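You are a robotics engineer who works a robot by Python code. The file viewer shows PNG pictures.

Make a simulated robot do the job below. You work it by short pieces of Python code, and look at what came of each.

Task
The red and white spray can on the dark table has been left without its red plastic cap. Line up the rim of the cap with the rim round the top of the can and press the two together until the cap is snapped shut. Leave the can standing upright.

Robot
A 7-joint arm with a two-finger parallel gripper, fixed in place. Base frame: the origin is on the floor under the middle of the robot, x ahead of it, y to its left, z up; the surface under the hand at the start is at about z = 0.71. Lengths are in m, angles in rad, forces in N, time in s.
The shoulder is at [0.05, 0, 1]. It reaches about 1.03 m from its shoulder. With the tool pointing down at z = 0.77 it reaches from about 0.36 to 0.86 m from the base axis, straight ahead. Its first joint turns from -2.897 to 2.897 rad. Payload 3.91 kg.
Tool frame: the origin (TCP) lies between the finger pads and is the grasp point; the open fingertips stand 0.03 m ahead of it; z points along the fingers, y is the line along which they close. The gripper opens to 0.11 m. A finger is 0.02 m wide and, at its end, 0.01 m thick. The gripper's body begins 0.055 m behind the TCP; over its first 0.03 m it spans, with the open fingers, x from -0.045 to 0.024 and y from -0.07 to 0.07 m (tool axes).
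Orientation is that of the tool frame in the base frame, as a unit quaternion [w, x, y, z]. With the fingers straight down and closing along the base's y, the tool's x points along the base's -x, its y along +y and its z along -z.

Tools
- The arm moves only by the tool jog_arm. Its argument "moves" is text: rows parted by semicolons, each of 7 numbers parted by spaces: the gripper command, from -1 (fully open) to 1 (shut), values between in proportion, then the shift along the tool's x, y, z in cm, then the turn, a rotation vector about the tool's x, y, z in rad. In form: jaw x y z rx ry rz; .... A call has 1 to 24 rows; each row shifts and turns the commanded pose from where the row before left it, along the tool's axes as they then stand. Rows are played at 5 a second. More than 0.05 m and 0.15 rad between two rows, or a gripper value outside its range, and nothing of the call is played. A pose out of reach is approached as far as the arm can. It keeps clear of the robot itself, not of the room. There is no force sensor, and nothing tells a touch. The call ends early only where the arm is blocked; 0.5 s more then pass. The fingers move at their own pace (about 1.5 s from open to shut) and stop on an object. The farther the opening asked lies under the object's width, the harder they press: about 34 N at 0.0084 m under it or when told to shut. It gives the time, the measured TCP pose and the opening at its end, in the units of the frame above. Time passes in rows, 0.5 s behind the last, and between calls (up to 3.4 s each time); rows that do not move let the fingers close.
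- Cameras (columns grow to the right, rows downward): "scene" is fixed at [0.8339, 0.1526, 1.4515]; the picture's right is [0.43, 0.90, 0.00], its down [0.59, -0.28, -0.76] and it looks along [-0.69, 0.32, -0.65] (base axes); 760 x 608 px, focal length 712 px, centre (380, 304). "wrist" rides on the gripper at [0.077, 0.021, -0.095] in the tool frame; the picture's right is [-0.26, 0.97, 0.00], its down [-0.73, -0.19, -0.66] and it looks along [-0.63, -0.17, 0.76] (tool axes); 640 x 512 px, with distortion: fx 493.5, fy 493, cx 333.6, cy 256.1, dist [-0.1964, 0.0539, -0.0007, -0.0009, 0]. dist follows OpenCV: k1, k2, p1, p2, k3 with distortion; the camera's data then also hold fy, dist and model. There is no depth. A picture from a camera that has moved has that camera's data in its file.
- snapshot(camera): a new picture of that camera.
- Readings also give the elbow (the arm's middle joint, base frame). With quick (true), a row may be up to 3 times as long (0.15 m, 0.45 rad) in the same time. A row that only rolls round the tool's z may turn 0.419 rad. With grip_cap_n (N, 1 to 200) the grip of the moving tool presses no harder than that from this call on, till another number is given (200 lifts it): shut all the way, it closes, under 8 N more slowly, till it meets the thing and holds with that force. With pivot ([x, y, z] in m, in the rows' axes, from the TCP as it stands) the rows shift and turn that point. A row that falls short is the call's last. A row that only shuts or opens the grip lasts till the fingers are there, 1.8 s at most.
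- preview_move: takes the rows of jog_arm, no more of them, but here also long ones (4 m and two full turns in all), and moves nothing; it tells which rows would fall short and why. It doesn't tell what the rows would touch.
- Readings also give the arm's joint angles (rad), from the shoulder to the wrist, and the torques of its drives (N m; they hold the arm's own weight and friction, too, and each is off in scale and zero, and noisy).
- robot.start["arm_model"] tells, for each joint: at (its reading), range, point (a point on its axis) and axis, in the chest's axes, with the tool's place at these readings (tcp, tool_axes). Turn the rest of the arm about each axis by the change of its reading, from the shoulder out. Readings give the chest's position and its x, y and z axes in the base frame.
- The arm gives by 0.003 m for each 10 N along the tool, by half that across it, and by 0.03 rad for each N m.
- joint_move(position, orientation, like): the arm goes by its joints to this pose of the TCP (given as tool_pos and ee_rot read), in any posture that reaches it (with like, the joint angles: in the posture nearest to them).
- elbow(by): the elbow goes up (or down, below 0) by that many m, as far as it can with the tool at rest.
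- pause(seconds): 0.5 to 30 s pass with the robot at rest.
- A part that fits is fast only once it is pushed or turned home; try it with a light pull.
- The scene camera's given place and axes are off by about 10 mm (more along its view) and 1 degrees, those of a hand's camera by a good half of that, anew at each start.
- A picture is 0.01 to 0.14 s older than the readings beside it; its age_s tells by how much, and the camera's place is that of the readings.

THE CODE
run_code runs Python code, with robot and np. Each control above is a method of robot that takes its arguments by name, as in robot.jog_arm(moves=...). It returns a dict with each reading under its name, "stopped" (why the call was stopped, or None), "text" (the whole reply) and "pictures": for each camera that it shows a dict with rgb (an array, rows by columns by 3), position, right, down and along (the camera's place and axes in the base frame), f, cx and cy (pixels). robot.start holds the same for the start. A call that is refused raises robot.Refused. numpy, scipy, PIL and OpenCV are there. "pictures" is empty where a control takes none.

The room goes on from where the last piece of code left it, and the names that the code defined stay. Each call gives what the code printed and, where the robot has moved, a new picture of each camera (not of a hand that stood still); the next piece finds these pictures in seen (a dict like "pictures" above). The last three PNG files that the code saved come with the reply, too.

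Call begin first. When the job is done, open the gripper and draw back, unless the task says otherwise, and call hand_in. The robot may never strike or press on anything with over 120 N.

Request:
begin()

```text
The code runs in /workdir/runs/start0.
t: 0.0
tool_pos: [0.0144, 0.4458, 1.111]
ee_rot: [0.0, 0.0, 1.0, 0.0]
width: 0.1099
joint angles: [-1.623, 0.045, 0.031, 1.878, -0.002, 1.216, 1.655]
joint torques: [-1.88, -13.16, 0.38, -8.37, -0.02, -0.08, 0.1]
elbow: [0.0463, 0.0589, 1.4157]
chest position: [-0.0007, 0.0002, 0.9988]
chest axes: [[1.0, 0.0, 0.0], [0.0, 1.0, -0.0001], [0.0, 0.0001, 1.0]]
at 0 s; pictures: scene, wrist
```

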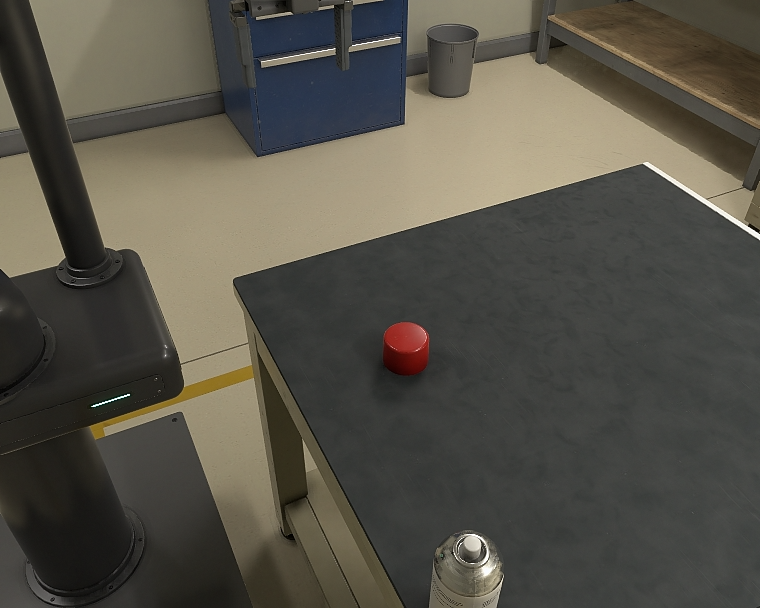

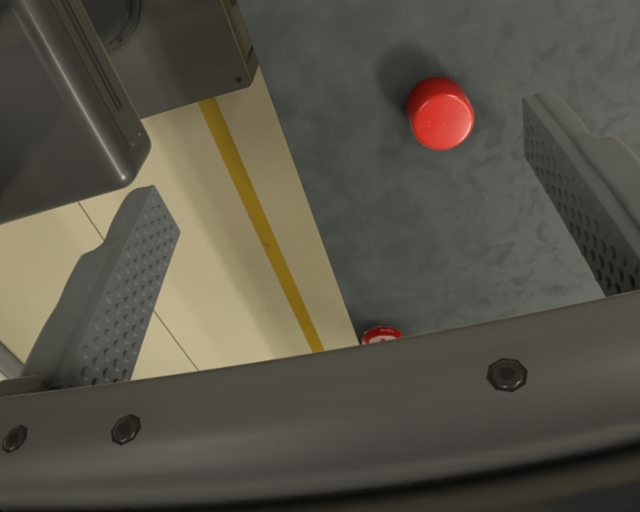

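```python
import json
for k,v in robot.start.items():
    if k!='pictures': print(k, v)
for c,p in robot.start['pictures'].items():
    print(c, {k:(v if k!='rgb' else v.shape) for k,v in p.items()})
```

```text
stopped None
text t: 0.0
tool_pos: [0.0144, 0.4458, 1.111]
ee_rot: [0.0, 0.0, 1.0, 0.0]
width: 0.1099
joint angles: [-1.623, 0.045, 0.031, 1.878, -0.002, 1.216, 1.655]
joint torques: [-1.88, -13.16, 0.38, -8.37, -0.02, -0.08, 0.1]
elbow: [0.0463, 0.0589, 1.4157]
chest position: [-0.0007, 0.0002, 0.9988]
chest axes: [[1.0, 0.0, 0.0], [0.0, 1.0, -0.0001], [0.0, 0.0001, 1.0]]
t 0.0
tool_pos [0.0144, 0.4458, 1.111]
ee_rot [0.0, 0.0, 1.0, 0.0]
width 0.1099
joint angles [-1.623, 0.045, 0.031, 1.878, -0.002, 1.216, 1.655]
joint torques [-1.88, -13.16, 0.38, -8.37, -0.02, -0.08, 0.1]
elbow [0.0463, 0.0589, 1.4157]
chest position [-0.0007, 0.0002, 0.9988]
chest axes [[1.0, 0.0, 0.0], [0.0, 1.0, -0.0001], [0.0, 0.0001, 1.0]]
arm_model {'at': [-1.62263, 0.0459, 0.03089, 1.87867, -0.00157, 1.21684, 1.65387], 'range': [[-2.86234, 2.86234], [-1.46608, 2.05949], [-2.56563, 2.56563], [0.03491, 2.56563], [-2.86234, 2.86234], [-2.00713, 2.00713], [-3.00197, 3.00197]], 'point': [[0.05, -0.0001, -0.1798], [0.05, -0.0001, 0.0002], [0.0497, 0.0057, 0.1261], [0.0457, 0.0586, 0.418], [0.0347, 0.1919, 0.4108], [0.0135, 0.4462, 0.3166], [0.0135, 0.4462, 0.2466]], 'axis': [[0.0, 0.0001, -1.0], [-0.9987, -0.0519, 0.0], [-0.0024, 0.0458, 0.9989], [-0.9966, -0.0826, 0.0014], [-0.0779, 0.9348, -0.3464], [-0.9965, -0.0831, -0.0001], [0.0001, 0.0001, -1.0]], 'slides': [False, False, False, False, False, False, False], 'tcp': [0.0135, 0.4462, 0.1116], 'tool_axes': [[-1.0, -0.0001, -0.0001], [-0.0001, 1.0, 0.0001], [0.0001, 0.0001, -1.0]]}
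scene {'position': array([0.8339, 0.1526, 1.4515]), 'right': array([0.4256, 0.9049, 0.    ]), 'down': array([ 0.5889, -0.277 , -0.7593]), 'along': array([-0.6871,  0.3231, -0.6508]), 'f': 711.5, 'cx': 380.0, 'cy': 304.0, 'age_s': 0.047, 'rgb': (608, 760, 3)}
wrist {'position': array([-0.065 ,  0.4664,  1.2063]), 'right': array([2.583e-01, 9.660e-01, 8.000e-04]), 'down': array([ 0.7303, -0.1958,  0.6545]), 'along': array([ 0.6324, -0.1684, -0.7561]), 'f': 493.5, 'cx': 333.6, 'cy': 256.1, 'fy': 493.0, 'dist': array([-0.1964,  0.0539, -0.0007, -0.0009,  0.    ]), 'model': 'radial', 'age_s': 0.018, 'rgb': (512, 640, 3)}
at 0 s; pictures: none, as the robot has not moved
```

```python
import cv2
from PIL import Image
from scipy.spatial.transform import Rotation as Rot
def ray(p,u,v):
    if 'dist' in p and p.get('dist') is not None:
        K=np.array([[p['f'],0,p['cx']],[0,p.get('fy',p['f']),p['cy']],[0,0,1]])
        x,y=cv2.undistortPointsIter(np.array([[[u,v]]],float),K,np.array(p['dist']),None,None,(3,100,1e-9))[0,0]
    else:
        x,y=(u-p['cx'])/p['f'],(v-p['cy'])/p['f']
    d=np.array(p['along'])+x*np.array(p['right'])+y*np.array(p['down'])
    return np.array(p['position']),d/np.linalg.norm(d)
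def proj(p,P):
    P=np.atleast_2d(P)-np.array(p['position'])
    c=np.stack([P@p['right'],P@p['down'],P@p['along']],1)
    x,y=c[:,0]/c[:,2],c[:,1]/c[:,2]
    if 'dist' in p and p.get('dist') is not None:
        k1,k2,p1,p2,k3=p['dist']; r2=x*x+y*y
        s=1+k1*r2+k2*r2**2+k3*r2**3
        x,y=x*s+2*p1*x*y+p2*(r2+2*x*x), y*s+p1*(r2+2*y*y)+2*p2*x*y
    return np.stack([p['f']*x+p['cx'],p.get('fy',p['f'])*y+p['cy']],1)
def atz(p,u,v,z):
    o,d=ray(p,u,v); return o+d*(z-o[2])/d[2]
def tri(rays):
    A=np.zeros((3,3));b=np.zeros(3)
    for o,d in rays:
        M=np.eye(3)-np.outer(d,d);A+=M;b+=M@o
    P=np.linalg.solve(A,b)
    return P,[np.linalg.norm(np.cross(P-o,d)) for o,d in rays]
def crop(p,box,s,name):
    im=Image.fromarray(p['rgb'] if isinstance(p,dict) else p).crop(box); im=im.resize((im.width*s,im.height*s),Image.BICUBIC); im.save(name)
S0=robot.start['pictures']['scene'];W0=robot.start['pictures']['wrist']
print(tri([ray(S0,406,336),ray(W0,444,122)]))
print(atz(S0,406,362,0.71))
for z in (0.85,0.9,0.93): print(atz(S0,471,545,z))
print(atz(W0,383,340,0.71))
for uv in [(235,280),(645,165),(403,606)]: print(atz(S0,*uv,0.71))
crop(S0,(400,490,540,608),6,'a.png');crop(S0,(360,300,460,400),6,'b.png')
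```

```text
(array([0.17113817, 0.51278496, 0.74758008]), [np.float64(0.006574172992681375), np.float64(0.006574172992681591)])
[0.18515813 0.49966868 0.71      ]
[0.5469303  0.38115237 0.85      ]
[0.5707848  0.36215383 0.9       ]
[0.58509751 0.35075471 0.93      ]
[0.53931445 0.38584866 0.71      ]
[-0.10746257  0.32816976  0.71      ]
[-0.11593107  1.20663969  0.71      ]
[0.51128155 0.33150212 0.71      ]
at 0 s; pictures: a.png, b.png
```

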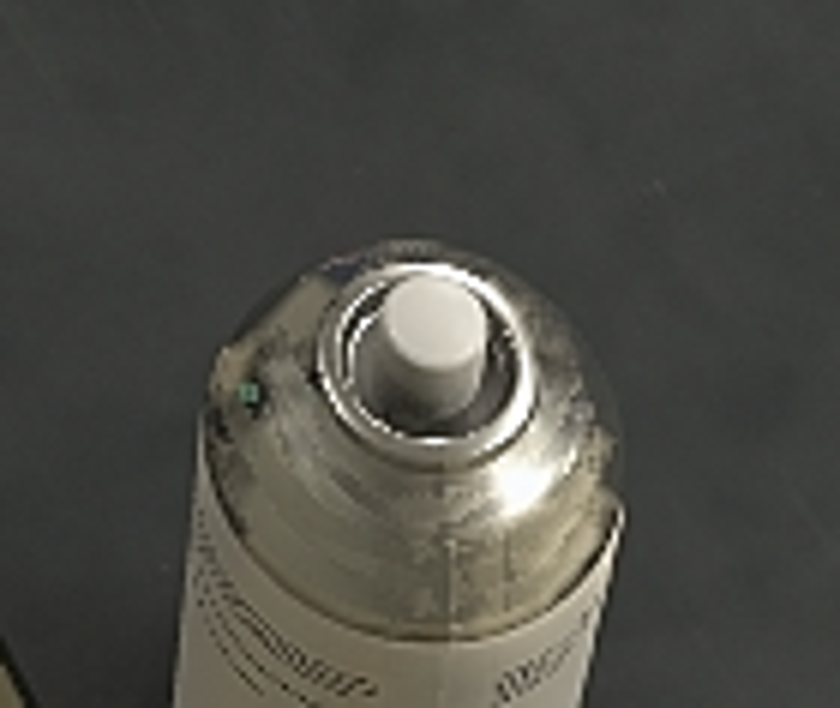

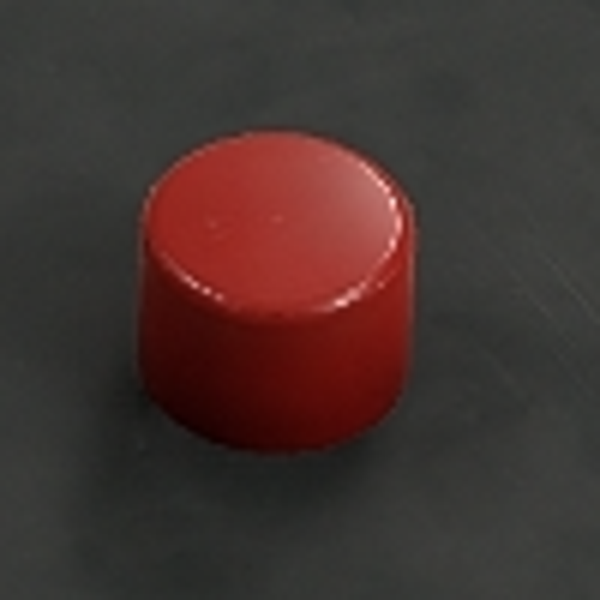

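```python
def q2R(q): return Rot.from_quat([q[1],q[2],q[3],q[0]]).as_matrix()
def R2q(R):
    x,y,z,w=Rot.from_matrix(R).as_quat(); return [w,x,y,z]
R0=np.diag([-1.,1,-1])
def Ryaw(deg): return Rot.from_euler('z',deg,degrees=True).as_matrix()@R0
state={'r':robot.start,'jaw':-1}
views=[]
def pose():
    r=state['r']; return np.array(r['tool_pos']),q2R(r['ee_rot'])
def rows_to(P,R,jaw=None,step=0.03,astep=0.12,frm=None):
    p0,Ra=pose() if frm is None else frm
    jaw=state['jaw'] if jaw is None else jaw
    rv=Rot.from_matrix(Ra.T@R).as_rotvec()
    n=max(1,int(np.ceil(max(np.linalg.norm(P-p0)/step,np.linalg.norm(rv)/astep))))
    rows=[];Rc=Ra
    for i in range(n):
        d=Rc.T@(np.array(P)-p0)/n*100
        rows.append([jaw,*d,*(rv/n)]); Rc=Rc@Rot.from_rotvec(rv/n).as_matrix()
    return rows
def fmt(rows): return '; '.join(' '.join('%.5f'%x for x in r) for r in rows)
def show(r):
    print('t',r['t'],'pos',r['tool_pos'],'q',r['ee_rot'],'w',r['width'],'stop',r['stopped']); print('   j',r['joint angles'],'tq',r['joint torques'])
def jog(rows,**k):
    for i in range(0,len(rows),24):
        r=robot.jog_arm(moves=fmt(rows[i:i+24]),**k); state['r']=r; state['jaw']=rows[min(i+23,len(rows)-1)][0]
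        if r['stopped']: break
    show(r); return r
def goto(P,R,jaw=None,step=0.03,astep=0.12,**k):
    return jog(rows_to(np.array(P,float),R,jaw,step,astep),**k)
def prev(P,R):
    print(robot.preview_move(moves=fmt(rows_to(np.array(P,float),R,None,0.5,1.0)))['text'])
def snap(tag,cam='wrist'):
    r=robot.snapshot(camera=cam); p=r['pictures'][cam]; p=dict(p); p['tag']=tag; p['pose']=pose(); views.append(p); return p
prev([0.50,0.39,1.05],Ryaw(0))
r=goto([0.50,0.39,1.05],Ryaw(0))
print(r.keys(), r['pictures'].keys())
```

```text
every row is in reach
t 3.9 pos [0.4992, 0.3909, 1.0486] q [-0.001, 0.0, 1.0, 0.0] w 0.1099 stop None
   j [-0.941, 0.442, -0.311, 1.524, 0.141, 1.201, 0.606] tq [-2.57, -22.09, -1.39, -8.13, -0.1, -0.09, 0.15]
dict_keys(['stopped', 'text', 't', 'tool_pos', 'ee_rot', 'width', 'joint angles', 'joint torques', 'elbow', "joints allow a turn about the tool's z of", 'chest position', 'chest axes', 'pictures']) dict_keys([])
at 4 s; pictures: scene, wrist
```

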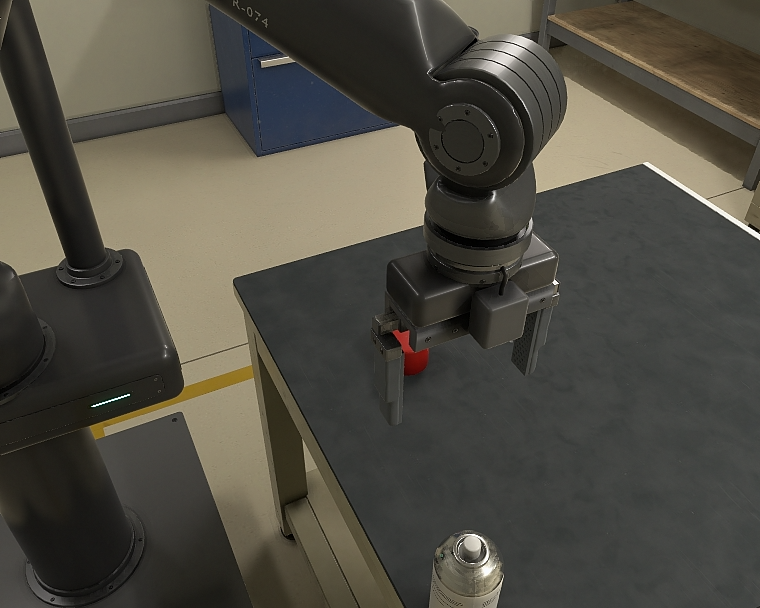

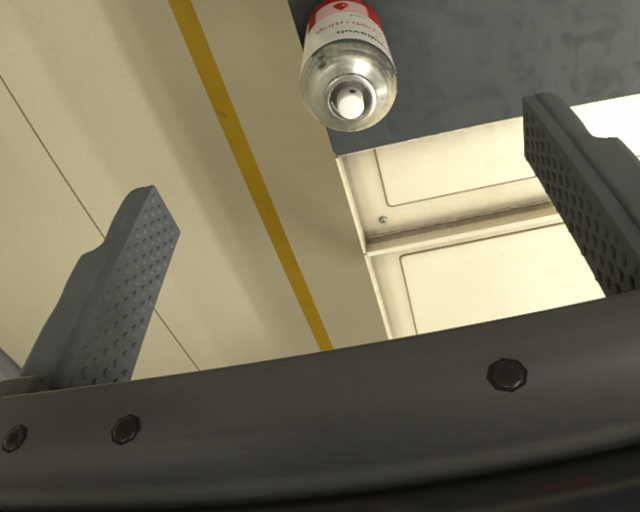

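```python
p=snap('can0')
print(state['r']["joints allow a turn about the tool's z of"])
P,e=tri([ray(S0,472,543),ray(p,350,105)]);print(P,e)
crop(p,(280,0,420,140),6,'a.png')
```

```text
[2.967, -3.84]
[0.54671575 0.38531701 0.8503363 ] [np.float64(0.002568074019526328), np.float64(0.0025680740195264517)]
at 4 s; pictures: a.png
```

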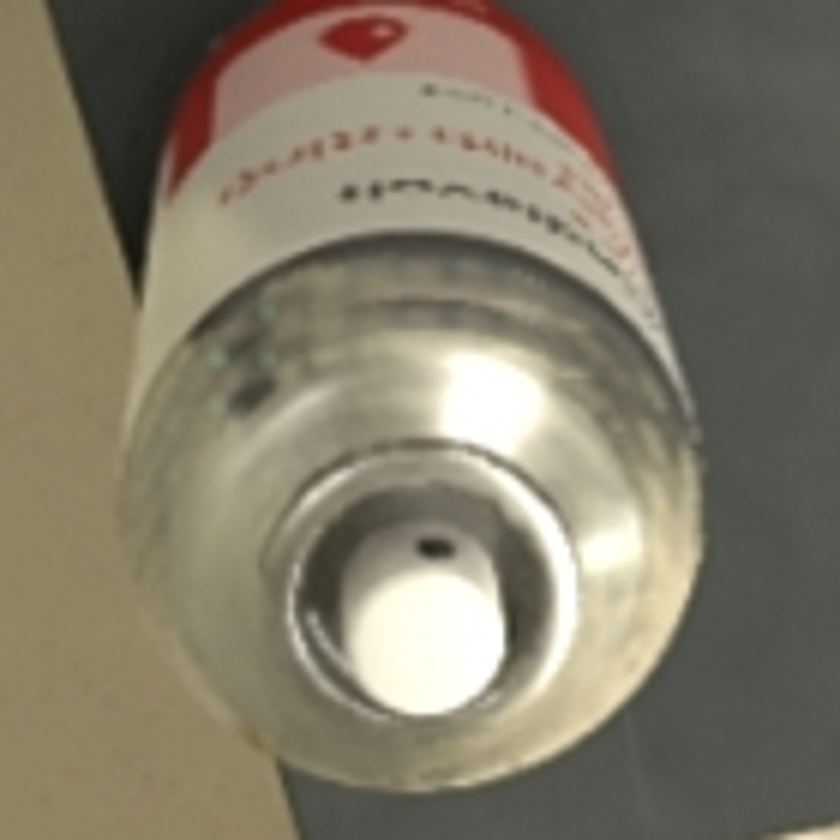

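```python
C=np.array([0.547,0.385])
def viewpose(C,yaw,back,z):
    R=Ryaw(yaw); d=np.array([np.cos(np.radians(yaw-15)),np.sin(np.radians(yaw-15))])
    return np.array([*(C-back*d),z]),R
ims=[]
for yaw in (0,60,120):
    P,R=viewpose(C,yaw,0.07,1.0)
    r=goto(P,R); 
    if r['stopped']: break
    robot.pause(seconds=0.5)
    p=snap('can%d'%yaw); Image.fromarray(p['rgb']).save('v%d.png'%yaw)
```

```text
t 4.9 pos [0.4788, 0.403, 0.9992] q [0.0, 0.0, 1.0, 0.0] w 0.1099 stop None
   j [-0.993, 0.468, -0.321, 1.618, 0.162, 1.082, 0.627] tq [-1.68, -22.37, -1.34, -8.31, 0.08, 0.05, 0.06]
t 7.6 pos [0.4973, 0.3346, 1.0001] q [0.001, -0.5, 0.866, 0.002] w 0.1099 stop None
   j [-0.735, 0.387, -0.119, 1.717, 0.056, 1.038, -0.454] tq [-2.37, -20.93, -0.06, -8.02, -0.12, -0.14, 0.13]
t 10.2 pos [0.5667, 0.3176, 1.0036] q [0.001, 0.866, -0.499, 0.0] w 0.1099 stop None
   j [-0.511, 0.487, 0.056, 1.548, -0.031, 1.108, -1.522] tq [-2.28, -23.04, 0.66, -7.83, -0.01, -0.09, 0.14]
at 11 s; pictures: scene, wrist, v0.png, v60.png, v120.png
```

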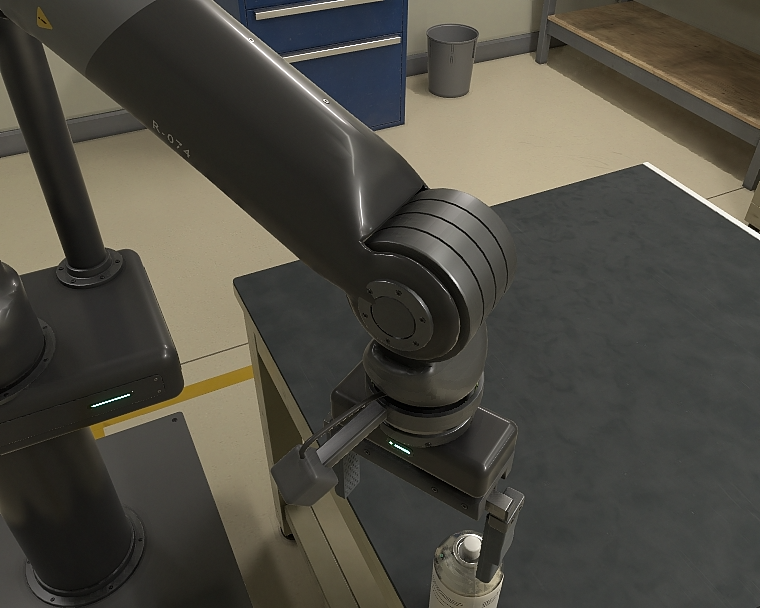

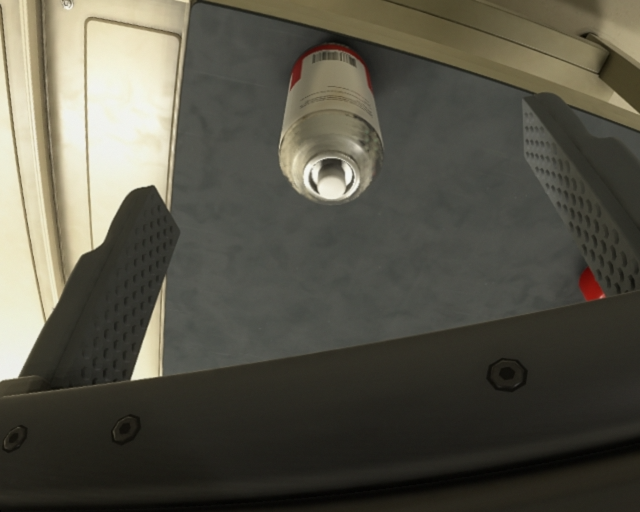

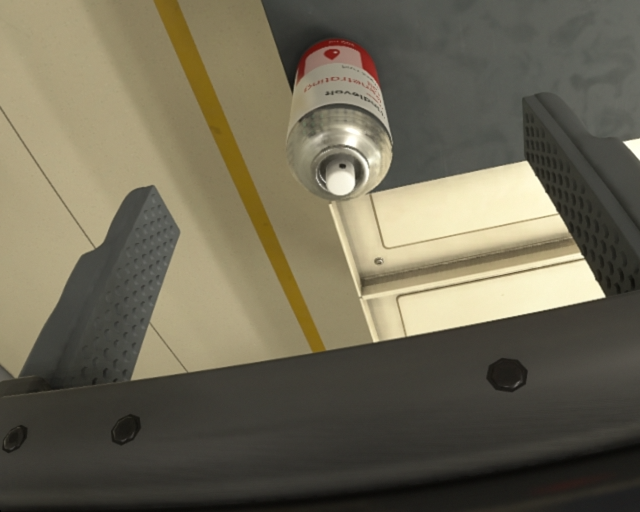

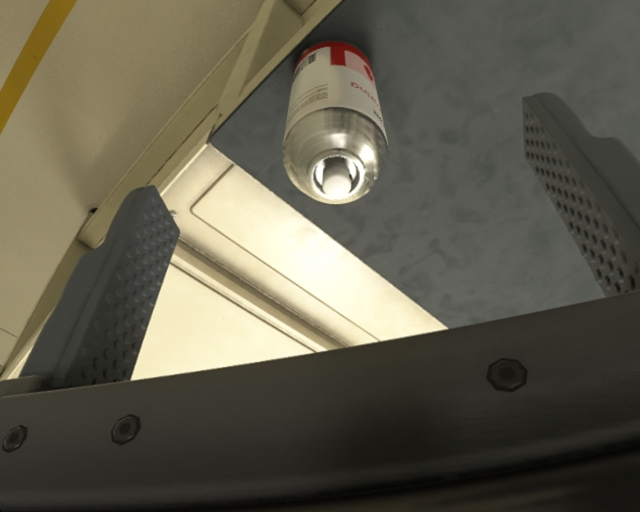

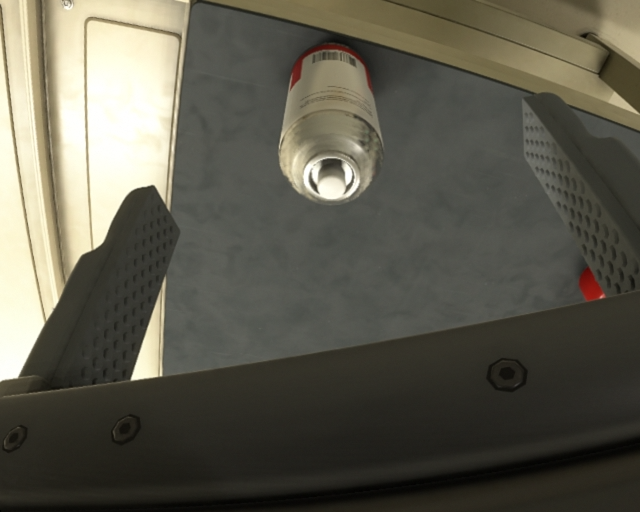

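```python
for yaw in (180,):
    P,R=viewpose(C,yaw,0.07,1.0)
    r=goto(P,R); 
    robot.pause(seconds=0.5)
    p=snap('can%d'%yaw); Image.fromarray(p['rgb']).save('v%d.png'%yaw)
for yaw in (90,-10,-60,-120):
    P,R=viewpose(C,yaw,0.07,1.0)
    r=goto(P,R); 
    if r['stopped']: break
    robot.pause(seconds=0.5)
    p=snap('can%d'%yaw); 
    if yaw in(-60,-120): Image.fromarray(p['rgb']).save('v%d.png'%yaw)
```

```text
t 12.9 pos [0.6158, 0.367, 0.9982] q [0.002, 1.0, -0.001, 0.0] w 0.1099 stop None
   j [-0.421, 0.665, 0.26, 1.281, -0.173, 1.218, -2.452] tq [-1.7, -27.16, 2.47, -8.17, -0.07, -0.14, 0.15]
t 16.6 pos [0.5285, 0.3165, 1.0] q [-0.003, 0.708, -0.706, 0.002] w 0.1099 stop None
   j [-0.628, 0.414, -0.054, 1.676, 0.021, 1.045, -1.004] tq [-2.79, -20.52, 0.68, -7.65, -0.05, -0.12, 0.14]
t 20.6 pos [0.4822, 0.4151, 1.0005] q [-0.001, 0.087, 0.996, -0.003] w 0.1099 stop None
   j [-1.025, 0.496, -0.356, 1.578, 0.185, 1.105, 0.798] tq [-1.48, -21.77, -1.39, -8.22, 0.07, -0.11, 0.09]
t 23.1 pos [0.5293, 0.4535, 0.9996] q [-0.002, 0.502, 0.865, -0.001] w 0.1099 stop None
   j [-1.086, 0.67, -0.534, 1.342, 0.347, 1.225, 1.581] tq [-1.52, -26.14, -3.26, -7.75, -0.02, -0.11, 0.07]
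t 25.7 pos [0.5972, 0.4342, 1.0023] q [0.0, 0.865, 0.502, 0.0] w 0.1099 stop None
   j [-1.051, 0.812, -0.719, 1.171, 0.515, 1.33, 2.466] tq [-2.28, -27.63, -4.87, -7.21, -0.07, -0.14, 0.05]
at 26 s; pictures: scene, wrist, v180.png, v-60.png, v-120.png
```

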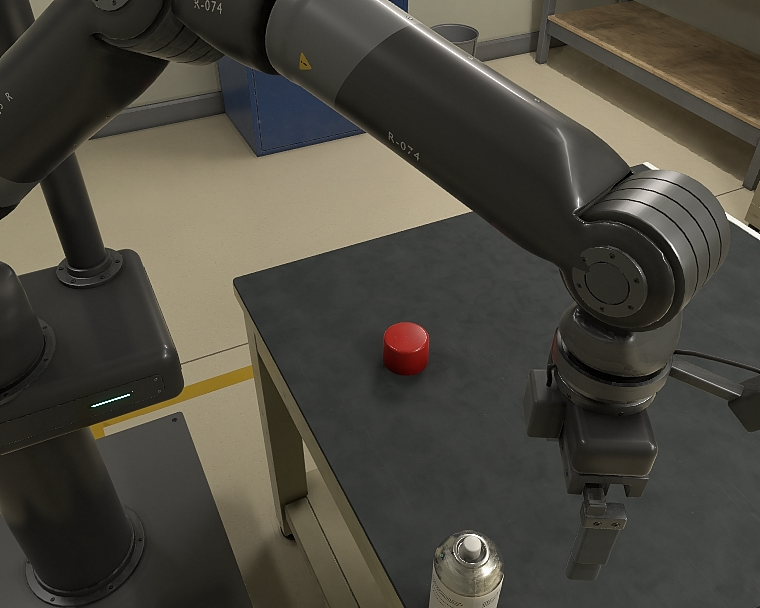

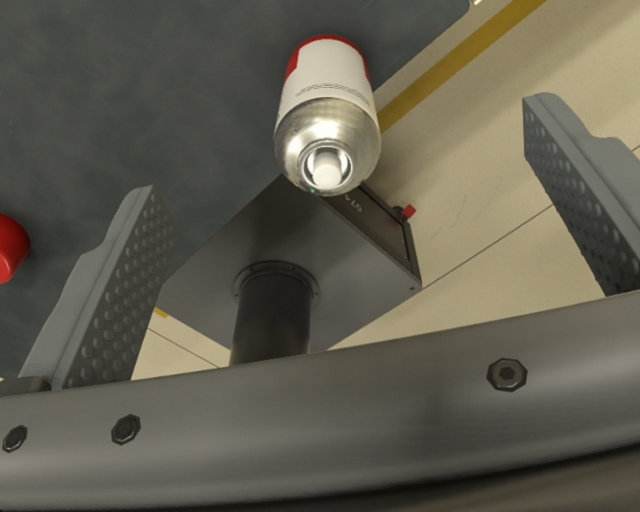

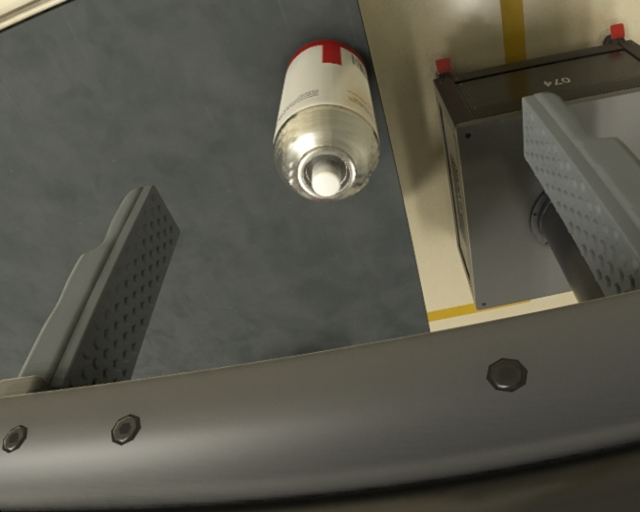

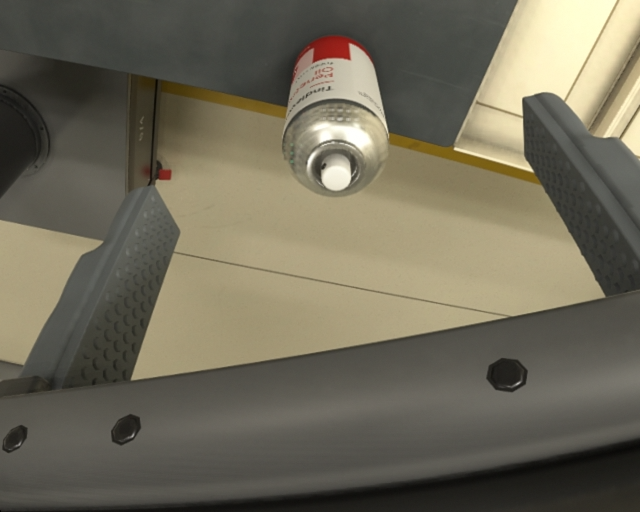

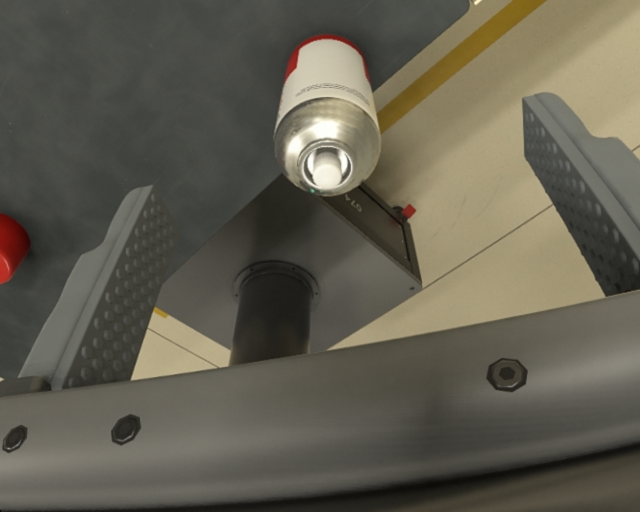

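```python
print([v['tag'] for v in views])
guess=[(350,105),(341,182),(336,185),(331,187),(326,183),(333,186),(340,181),(336,178),(326,178)]
tiles=[]
for v,g in zip(views,guess):
    im=Image.fromarray(v['rgb']).crop((g[0]-25,g[1]-25,g[0]+25,g[1]+25)).resize((400,400),Image.BICUBIC)
    tiles.append(np.array(im))
Image.fromarray(np.vstack([np.hstack(tiles[i:i+3]) for i in (0,3,6)])).save('a.png')
print(tri([ray(v,*g) for v,g in zip(views,guess)]))
```

```text
['can0', 'can0', 'can60', 'can120', 'can180', 'can90', 'can-10', 'can-60', 'can-120']
(array([0.54683208, 0.38831556, 0.85734677]), [np.float64(0.0017030037631230416), np.float64(0.0008390825118820797), np.float64(0.002109655984843992), np.float64(0.0025027783188033793), np.float64(0.001251461782577578), np.float64(0.0005956041678252869), np.float64(0.0013576284868571634), np.float64(0.001313446523789411), np.float64(0.0020317527043757187)])
at 26 s; pictures: a.png
```

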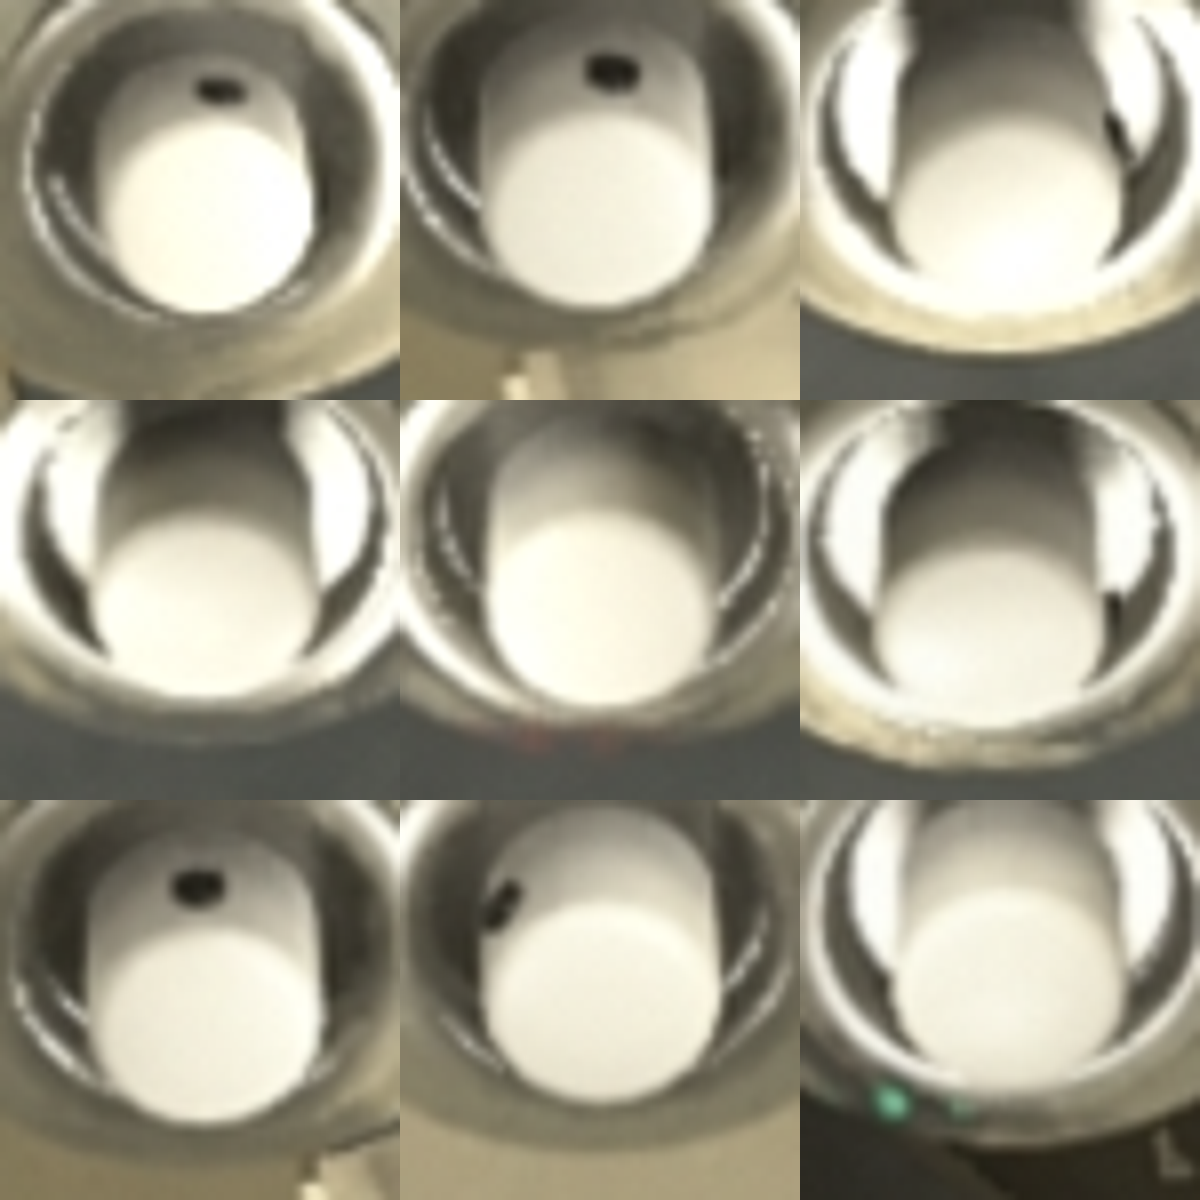

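```python
tc=[(207,215),(196,208),(207,215),(204,208),(200,209),(190,240),(204,228),(201,203),(208,185)]
noz=[(g[0]-25+t[0]/8-0.5,g[1]-25+t[1]/8-0.5) for g,t in zip(guess,tc)]
P,e=tri([ray(v,*g) for v,g in zip(views,noz)]);print(P,np.round(e,4))
for v,g in zip(views,noz): print(v['tag'],np.round(proj(v,P)[0]-g,1), np.round(atz(v,*g,P[2]),4))
r=goto([0.42,0.42,1.02],Ryaw(0))
def Rtilt(yaw,tilt): return Ryaw(yaw)@Rot.from_euler('y',-tilt,degrees=True).as_matrix()
print(Rtilt(0,45))
prev([0.42,0.42,0.87],Rtilt(0,42))
```

```text
[0.54730213 0.38859548 0.85829929] [0.0017 0.0018 0.0018 0.0019 0.0011 0.0013 0.0015 0.0012 0.002 ]
can0 [1.3 2.4] [0.5455 0.3882 0.8583]
can0 [2.2 2.4] [0.5454 0.3878 0.8583]
can60 [ 1.7 -2.6] [0.5492 0.3892 0.8583]
can120 [ 2.9 -1.4] [0.5487 0.3899 0.8583]
can180 [0.3 1.9] [0.5486 0.3884 0.8583]
can90 [ 1. -2.] [0.5483 0.3897 0.8583]
can-10 [ 2.8 -0.3] [0.5468 0.3871 0.8583]
can-60 [ 1.4 -1.6] [0.5468 0.3874 0.8583]
can-120 [3.3 1.6] [0.5468 0.3906 0.8583]
t 30.2 pos [0.4184, 0.4213, 1.0168] q [0.003, -0.001, 1.0, 0.003] w 0.1099 stop None
   j [-1.122, 0.382, -0.346, 1.702, 0.141, 1.073, 0.73] tq [-1.53, -19.54, -1.12, -8.33, -0.03, 0.06, 0.11]
[[-0.70710678  0.          0.70710678]
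 [ 0.          1.          0.        ]
 [-0.70710678  0.         -0.70710678]]
every row is in reach
at 30 s; pictures: scene, wrist
```

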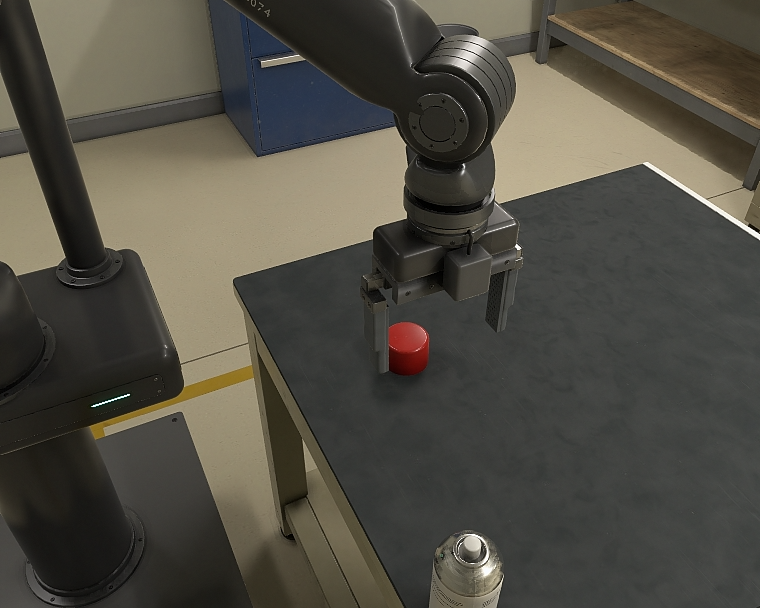

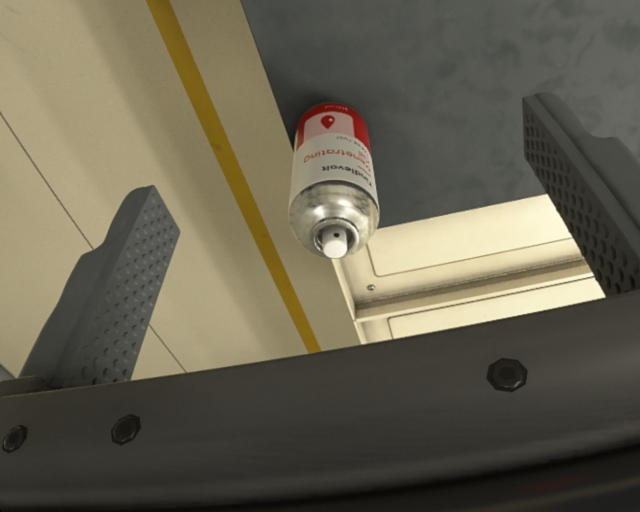

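```python
p=snap('canA')
r=goto([0.42,0.42,0.95],Rtilt(0,42))
r=goto([0.43,0.42,0.86],Rtilt(0,42))
robot.pause(seconds=0.5)
p=snap('canside')
Image.fromarray(p['rgb'][::-1,::-1]).crop((200,150,420,420)).resize((880,1080),Image.BICUBIC).save('a.png')
```

```text
t 32.1 pos [0.4208, 0.4176, 0.951] q [0.355, 0.002, 0.935, 0.0] w 0.1099 stop None
   j [-1.761, 0.503, -0.852, 2.059, -0.641, 0.417, 1.604] tq [-2.15, -16.89, -4.33, -6.37, -0.39, 0.06, 0.07]
t 33.4 pos [0.4292, 0.4183, 0.8593] q [0.359, 0.001, 0.933, -0.002] w 0.1099 stop None
   j [-1.737, 0.738, -0.853, 2.077, -0.614, 0.213, 1.714] tq [-2.18, -20.3, -6.35, -4.15, -0.28, 0.01, 0.13]
at 34 s; pictures: scene, wrist, a.png
```

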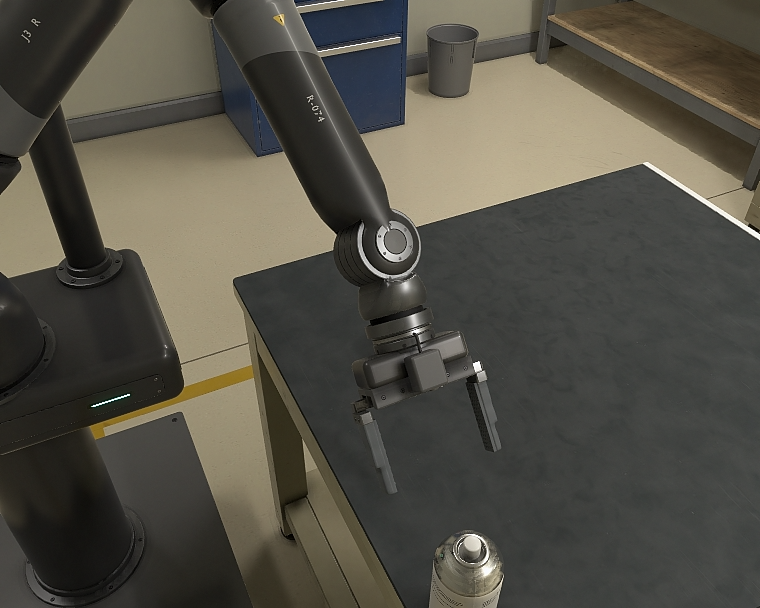

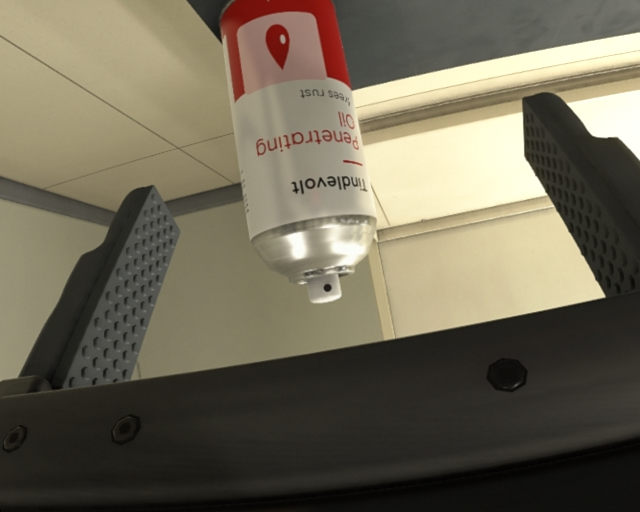

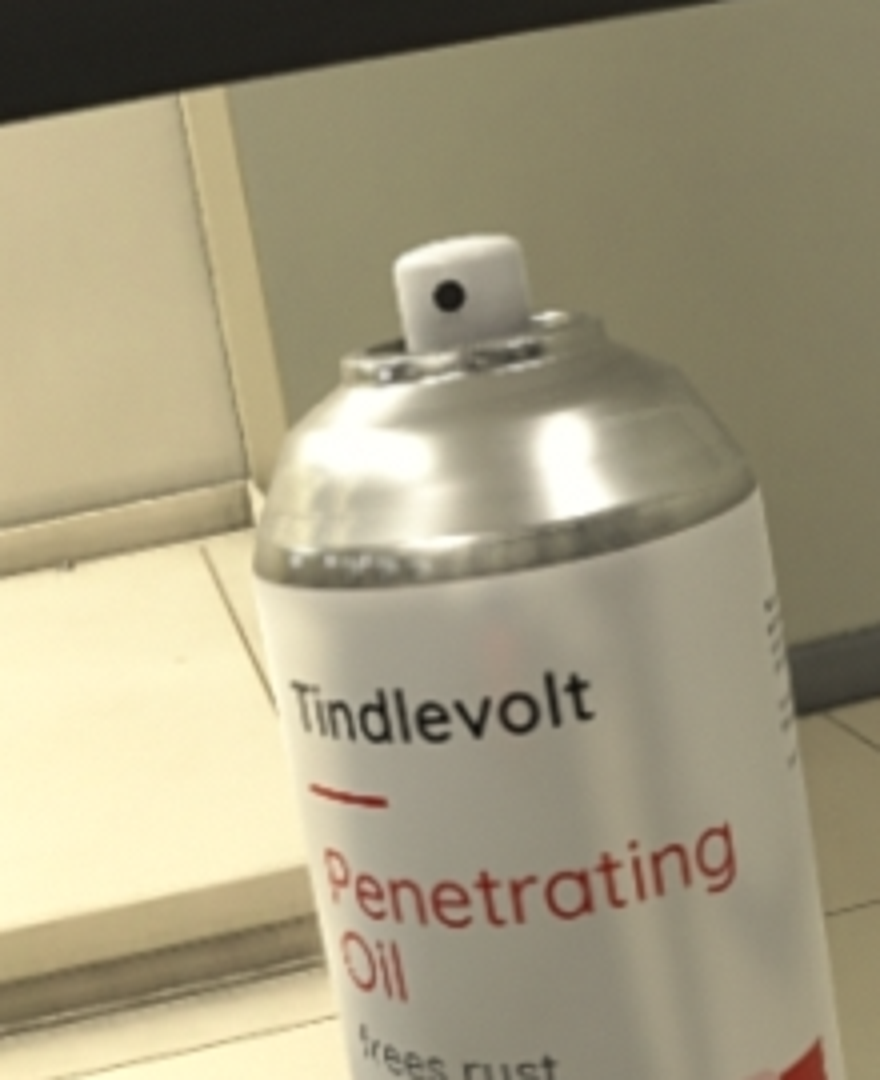

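```python
ps=views[-1]
def zp(u,v): return (639-(200+u/4-0.5), 511-(150+v/4-0.5))
def onplane(p,uv,C):
    o,d=ray(p,*uv); n=np.array([*(C-o[:2]),0]); n/=np.linalg.norm(n)
    t=((np.array([*C,0])-o)@n)/(d@n); X=o+t*d
    return round((X[:2]-C)@np.array([-n[1],n[0]]),4), round(X[2],4)
C=np.array([0.5473,0.3886])
for nm,uv in dict(noztop=(458,245),nozL=(394,265),nozR=(522,242),ringL=(343,365),ringR=(600,322),d1L=(300,425),d1R=(680,372),shL=(258,530),shR=(745,455),labL=(254,572),labR=(758,488),bodyL=(345,1070),bodyR=(848,1070)).items():
    print(nm,onplane(ps,zp(*uv),C))
r=goto([0.40,0.43,0.98],Rtilt(0,30))
Cc=np.array([0.18,0.505])
P,R=viewpose(Cc,0,0.03,0.93)
r=goto(P,R); robot.pause(seconds=0.5); p=snap('cap0')
```

```text
noztop (np.float64(0.0011), np.float64(0.8663))
nozL (np.float64(0.0093), np.float64(0.8652))
nozR (np.float64(-0.0068), np.float64(0.8654))
ringL (np.float64(0.0177), np.float64(0.854))
ringR (np.float64(-0.0147), np.float64(0.8539))
d1L (np.float64(0.0244), np.float64(0.8475))
d1R (np.float64(-0.0236), np.float64(0.8461))
shL (np.float64(0.0321), np.float64(0.8352))
shR (np.float64(-0.0301), np.float64(0.8343))
labL (np.float64(0.0336), np.float64(0.8299))
labR (np.float64(-0.0311), np.float64(0.8298))
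bodyL (np.float64(0.0345), np.float64(0.7605))
bodyR (np.float64(-0.0323), np.float64(0.7486))
t 35.4 pos [0.3997, 0.433, 0.9803] q [0.26, -0.005, 0.966, 0.0] w 0.1099 stop None
   j [-1.527, 0.363, -0.567, 1.957, -0.433, 0.632, 1.33] tq [-1.79, -17.42, -2.03, -7.9, -0.32, -0.09, 0.07]
t 37.7 pos [0.1523, 0.5146, 0.9283] q [0.0, 0.002, 1.0, -0.001] w 0.1099 stop None
   j [-1.532, 0.405, -0.194, 1.899, 0.101, 0.848, 1.292] tq [-2.97, -19.66, 0.29, -7.15, -0.03, -0.01, 0.13]
at 38 s; pictures: scene, wrist
```

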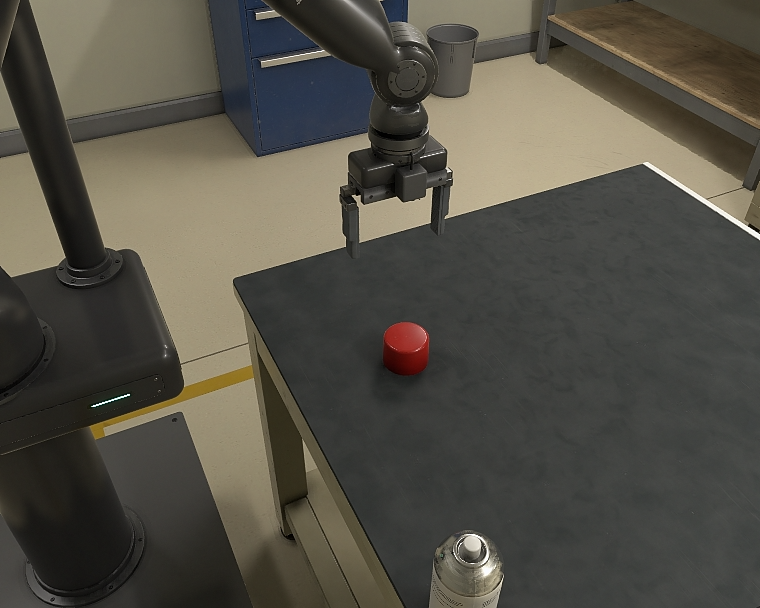

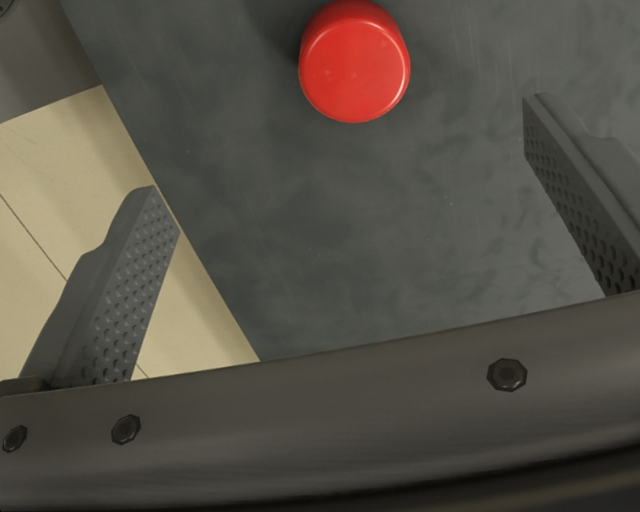

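```python
for yaw,back,z in ((-60,0.06,0.87),(0,0.08,0.86),(60,0.05,0.86),(120,0.07,0.87),(180,0.06,0.86),(90,0.13,0.85)):
    P,R=viewpose(Cc,yaw,back,z)
    r=goto(P,R); 
    if r['stopped']: break
    robot.pause(seconds=0.5)
    p=snap('cap%d'%yaw)
vs=views[-6:]
Image.fromarray(np.vstack([np.hstack([v['rgb'] for v in vs[i:i+3]]) for i in (0,3)])).save('a.png')
```

```text
t 40.4 pos [0.1659, 0.5653, 0.8711] q [-0.001, 0.502, 0.865, 0.001] w 0.1099 stop None
   j [-1.676, 0.614, -0.405, 1.772, 0.316, 0.82, 2.169] tq [-1.5, -23.01, -2.14, -6.63, 0.02, 0.02, 0.12]
t 43.0 pos [0.101, 0.5242, 0.8604] q [0.001, -0.001, 1.0, 0.003] w 0.1099 stop None
   j [-1.585, 0.51, -0.138, 1.941, 0.103, 0.691, 1.384] tq [-1.56, -21.27, -0.23, -6.27, 0.07, 0.02, 0.1]
t 45.7 pos [0.1455, 0.4683, 0.8597] q [-0.002, -0.501, 0.865, 0.0] w 0.1099 stop None
   j [-1.265, 0.436, 0.122, 2.079, -0.08, 0.637, 0.393] tq [-2.47, -19.46, 0.88, -5.57, -0.09, -0.03, 0.15]
t 48.5 pos [0.1982, 0.4372, 0.8713] q [0.002, 0.866, -0.5, 0.001] w 0.1099 stop None
   j [-0.951, 0.398, 0.34, 2.128, -0.216, 0.651, -0.653] tq [-1.88, -18.09, 1.93, -5.49, -0.04, -0.1, 0.12]
t 51.1 pos [0.2387, 0.4897, 0.8608] q [0.001, 1.0, 0.0, 0.001] w 0.1099 stop None
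   j [-0.75, 0.578, 0.569, 1.939, -0.449, 0.754, -1.559] tq [-2.23, -21.18, 4.24, -5.73, 0.0, -0.01, 0.14]
t 54.9 pos [0.1451, 0.3786, 0.8479] q [0.001, -0.706, 0.708, 0.001] w 0.1099 stop None
   j [-1.124, 0.318, 0.22, 2.34, -0.147, 0.492, -0.106] tq [-1.6, -15.47, 1.38, -4.33, 0.05, 0.02, 0.07]
at 55 s; pictures: scene, wrist, a.png
```

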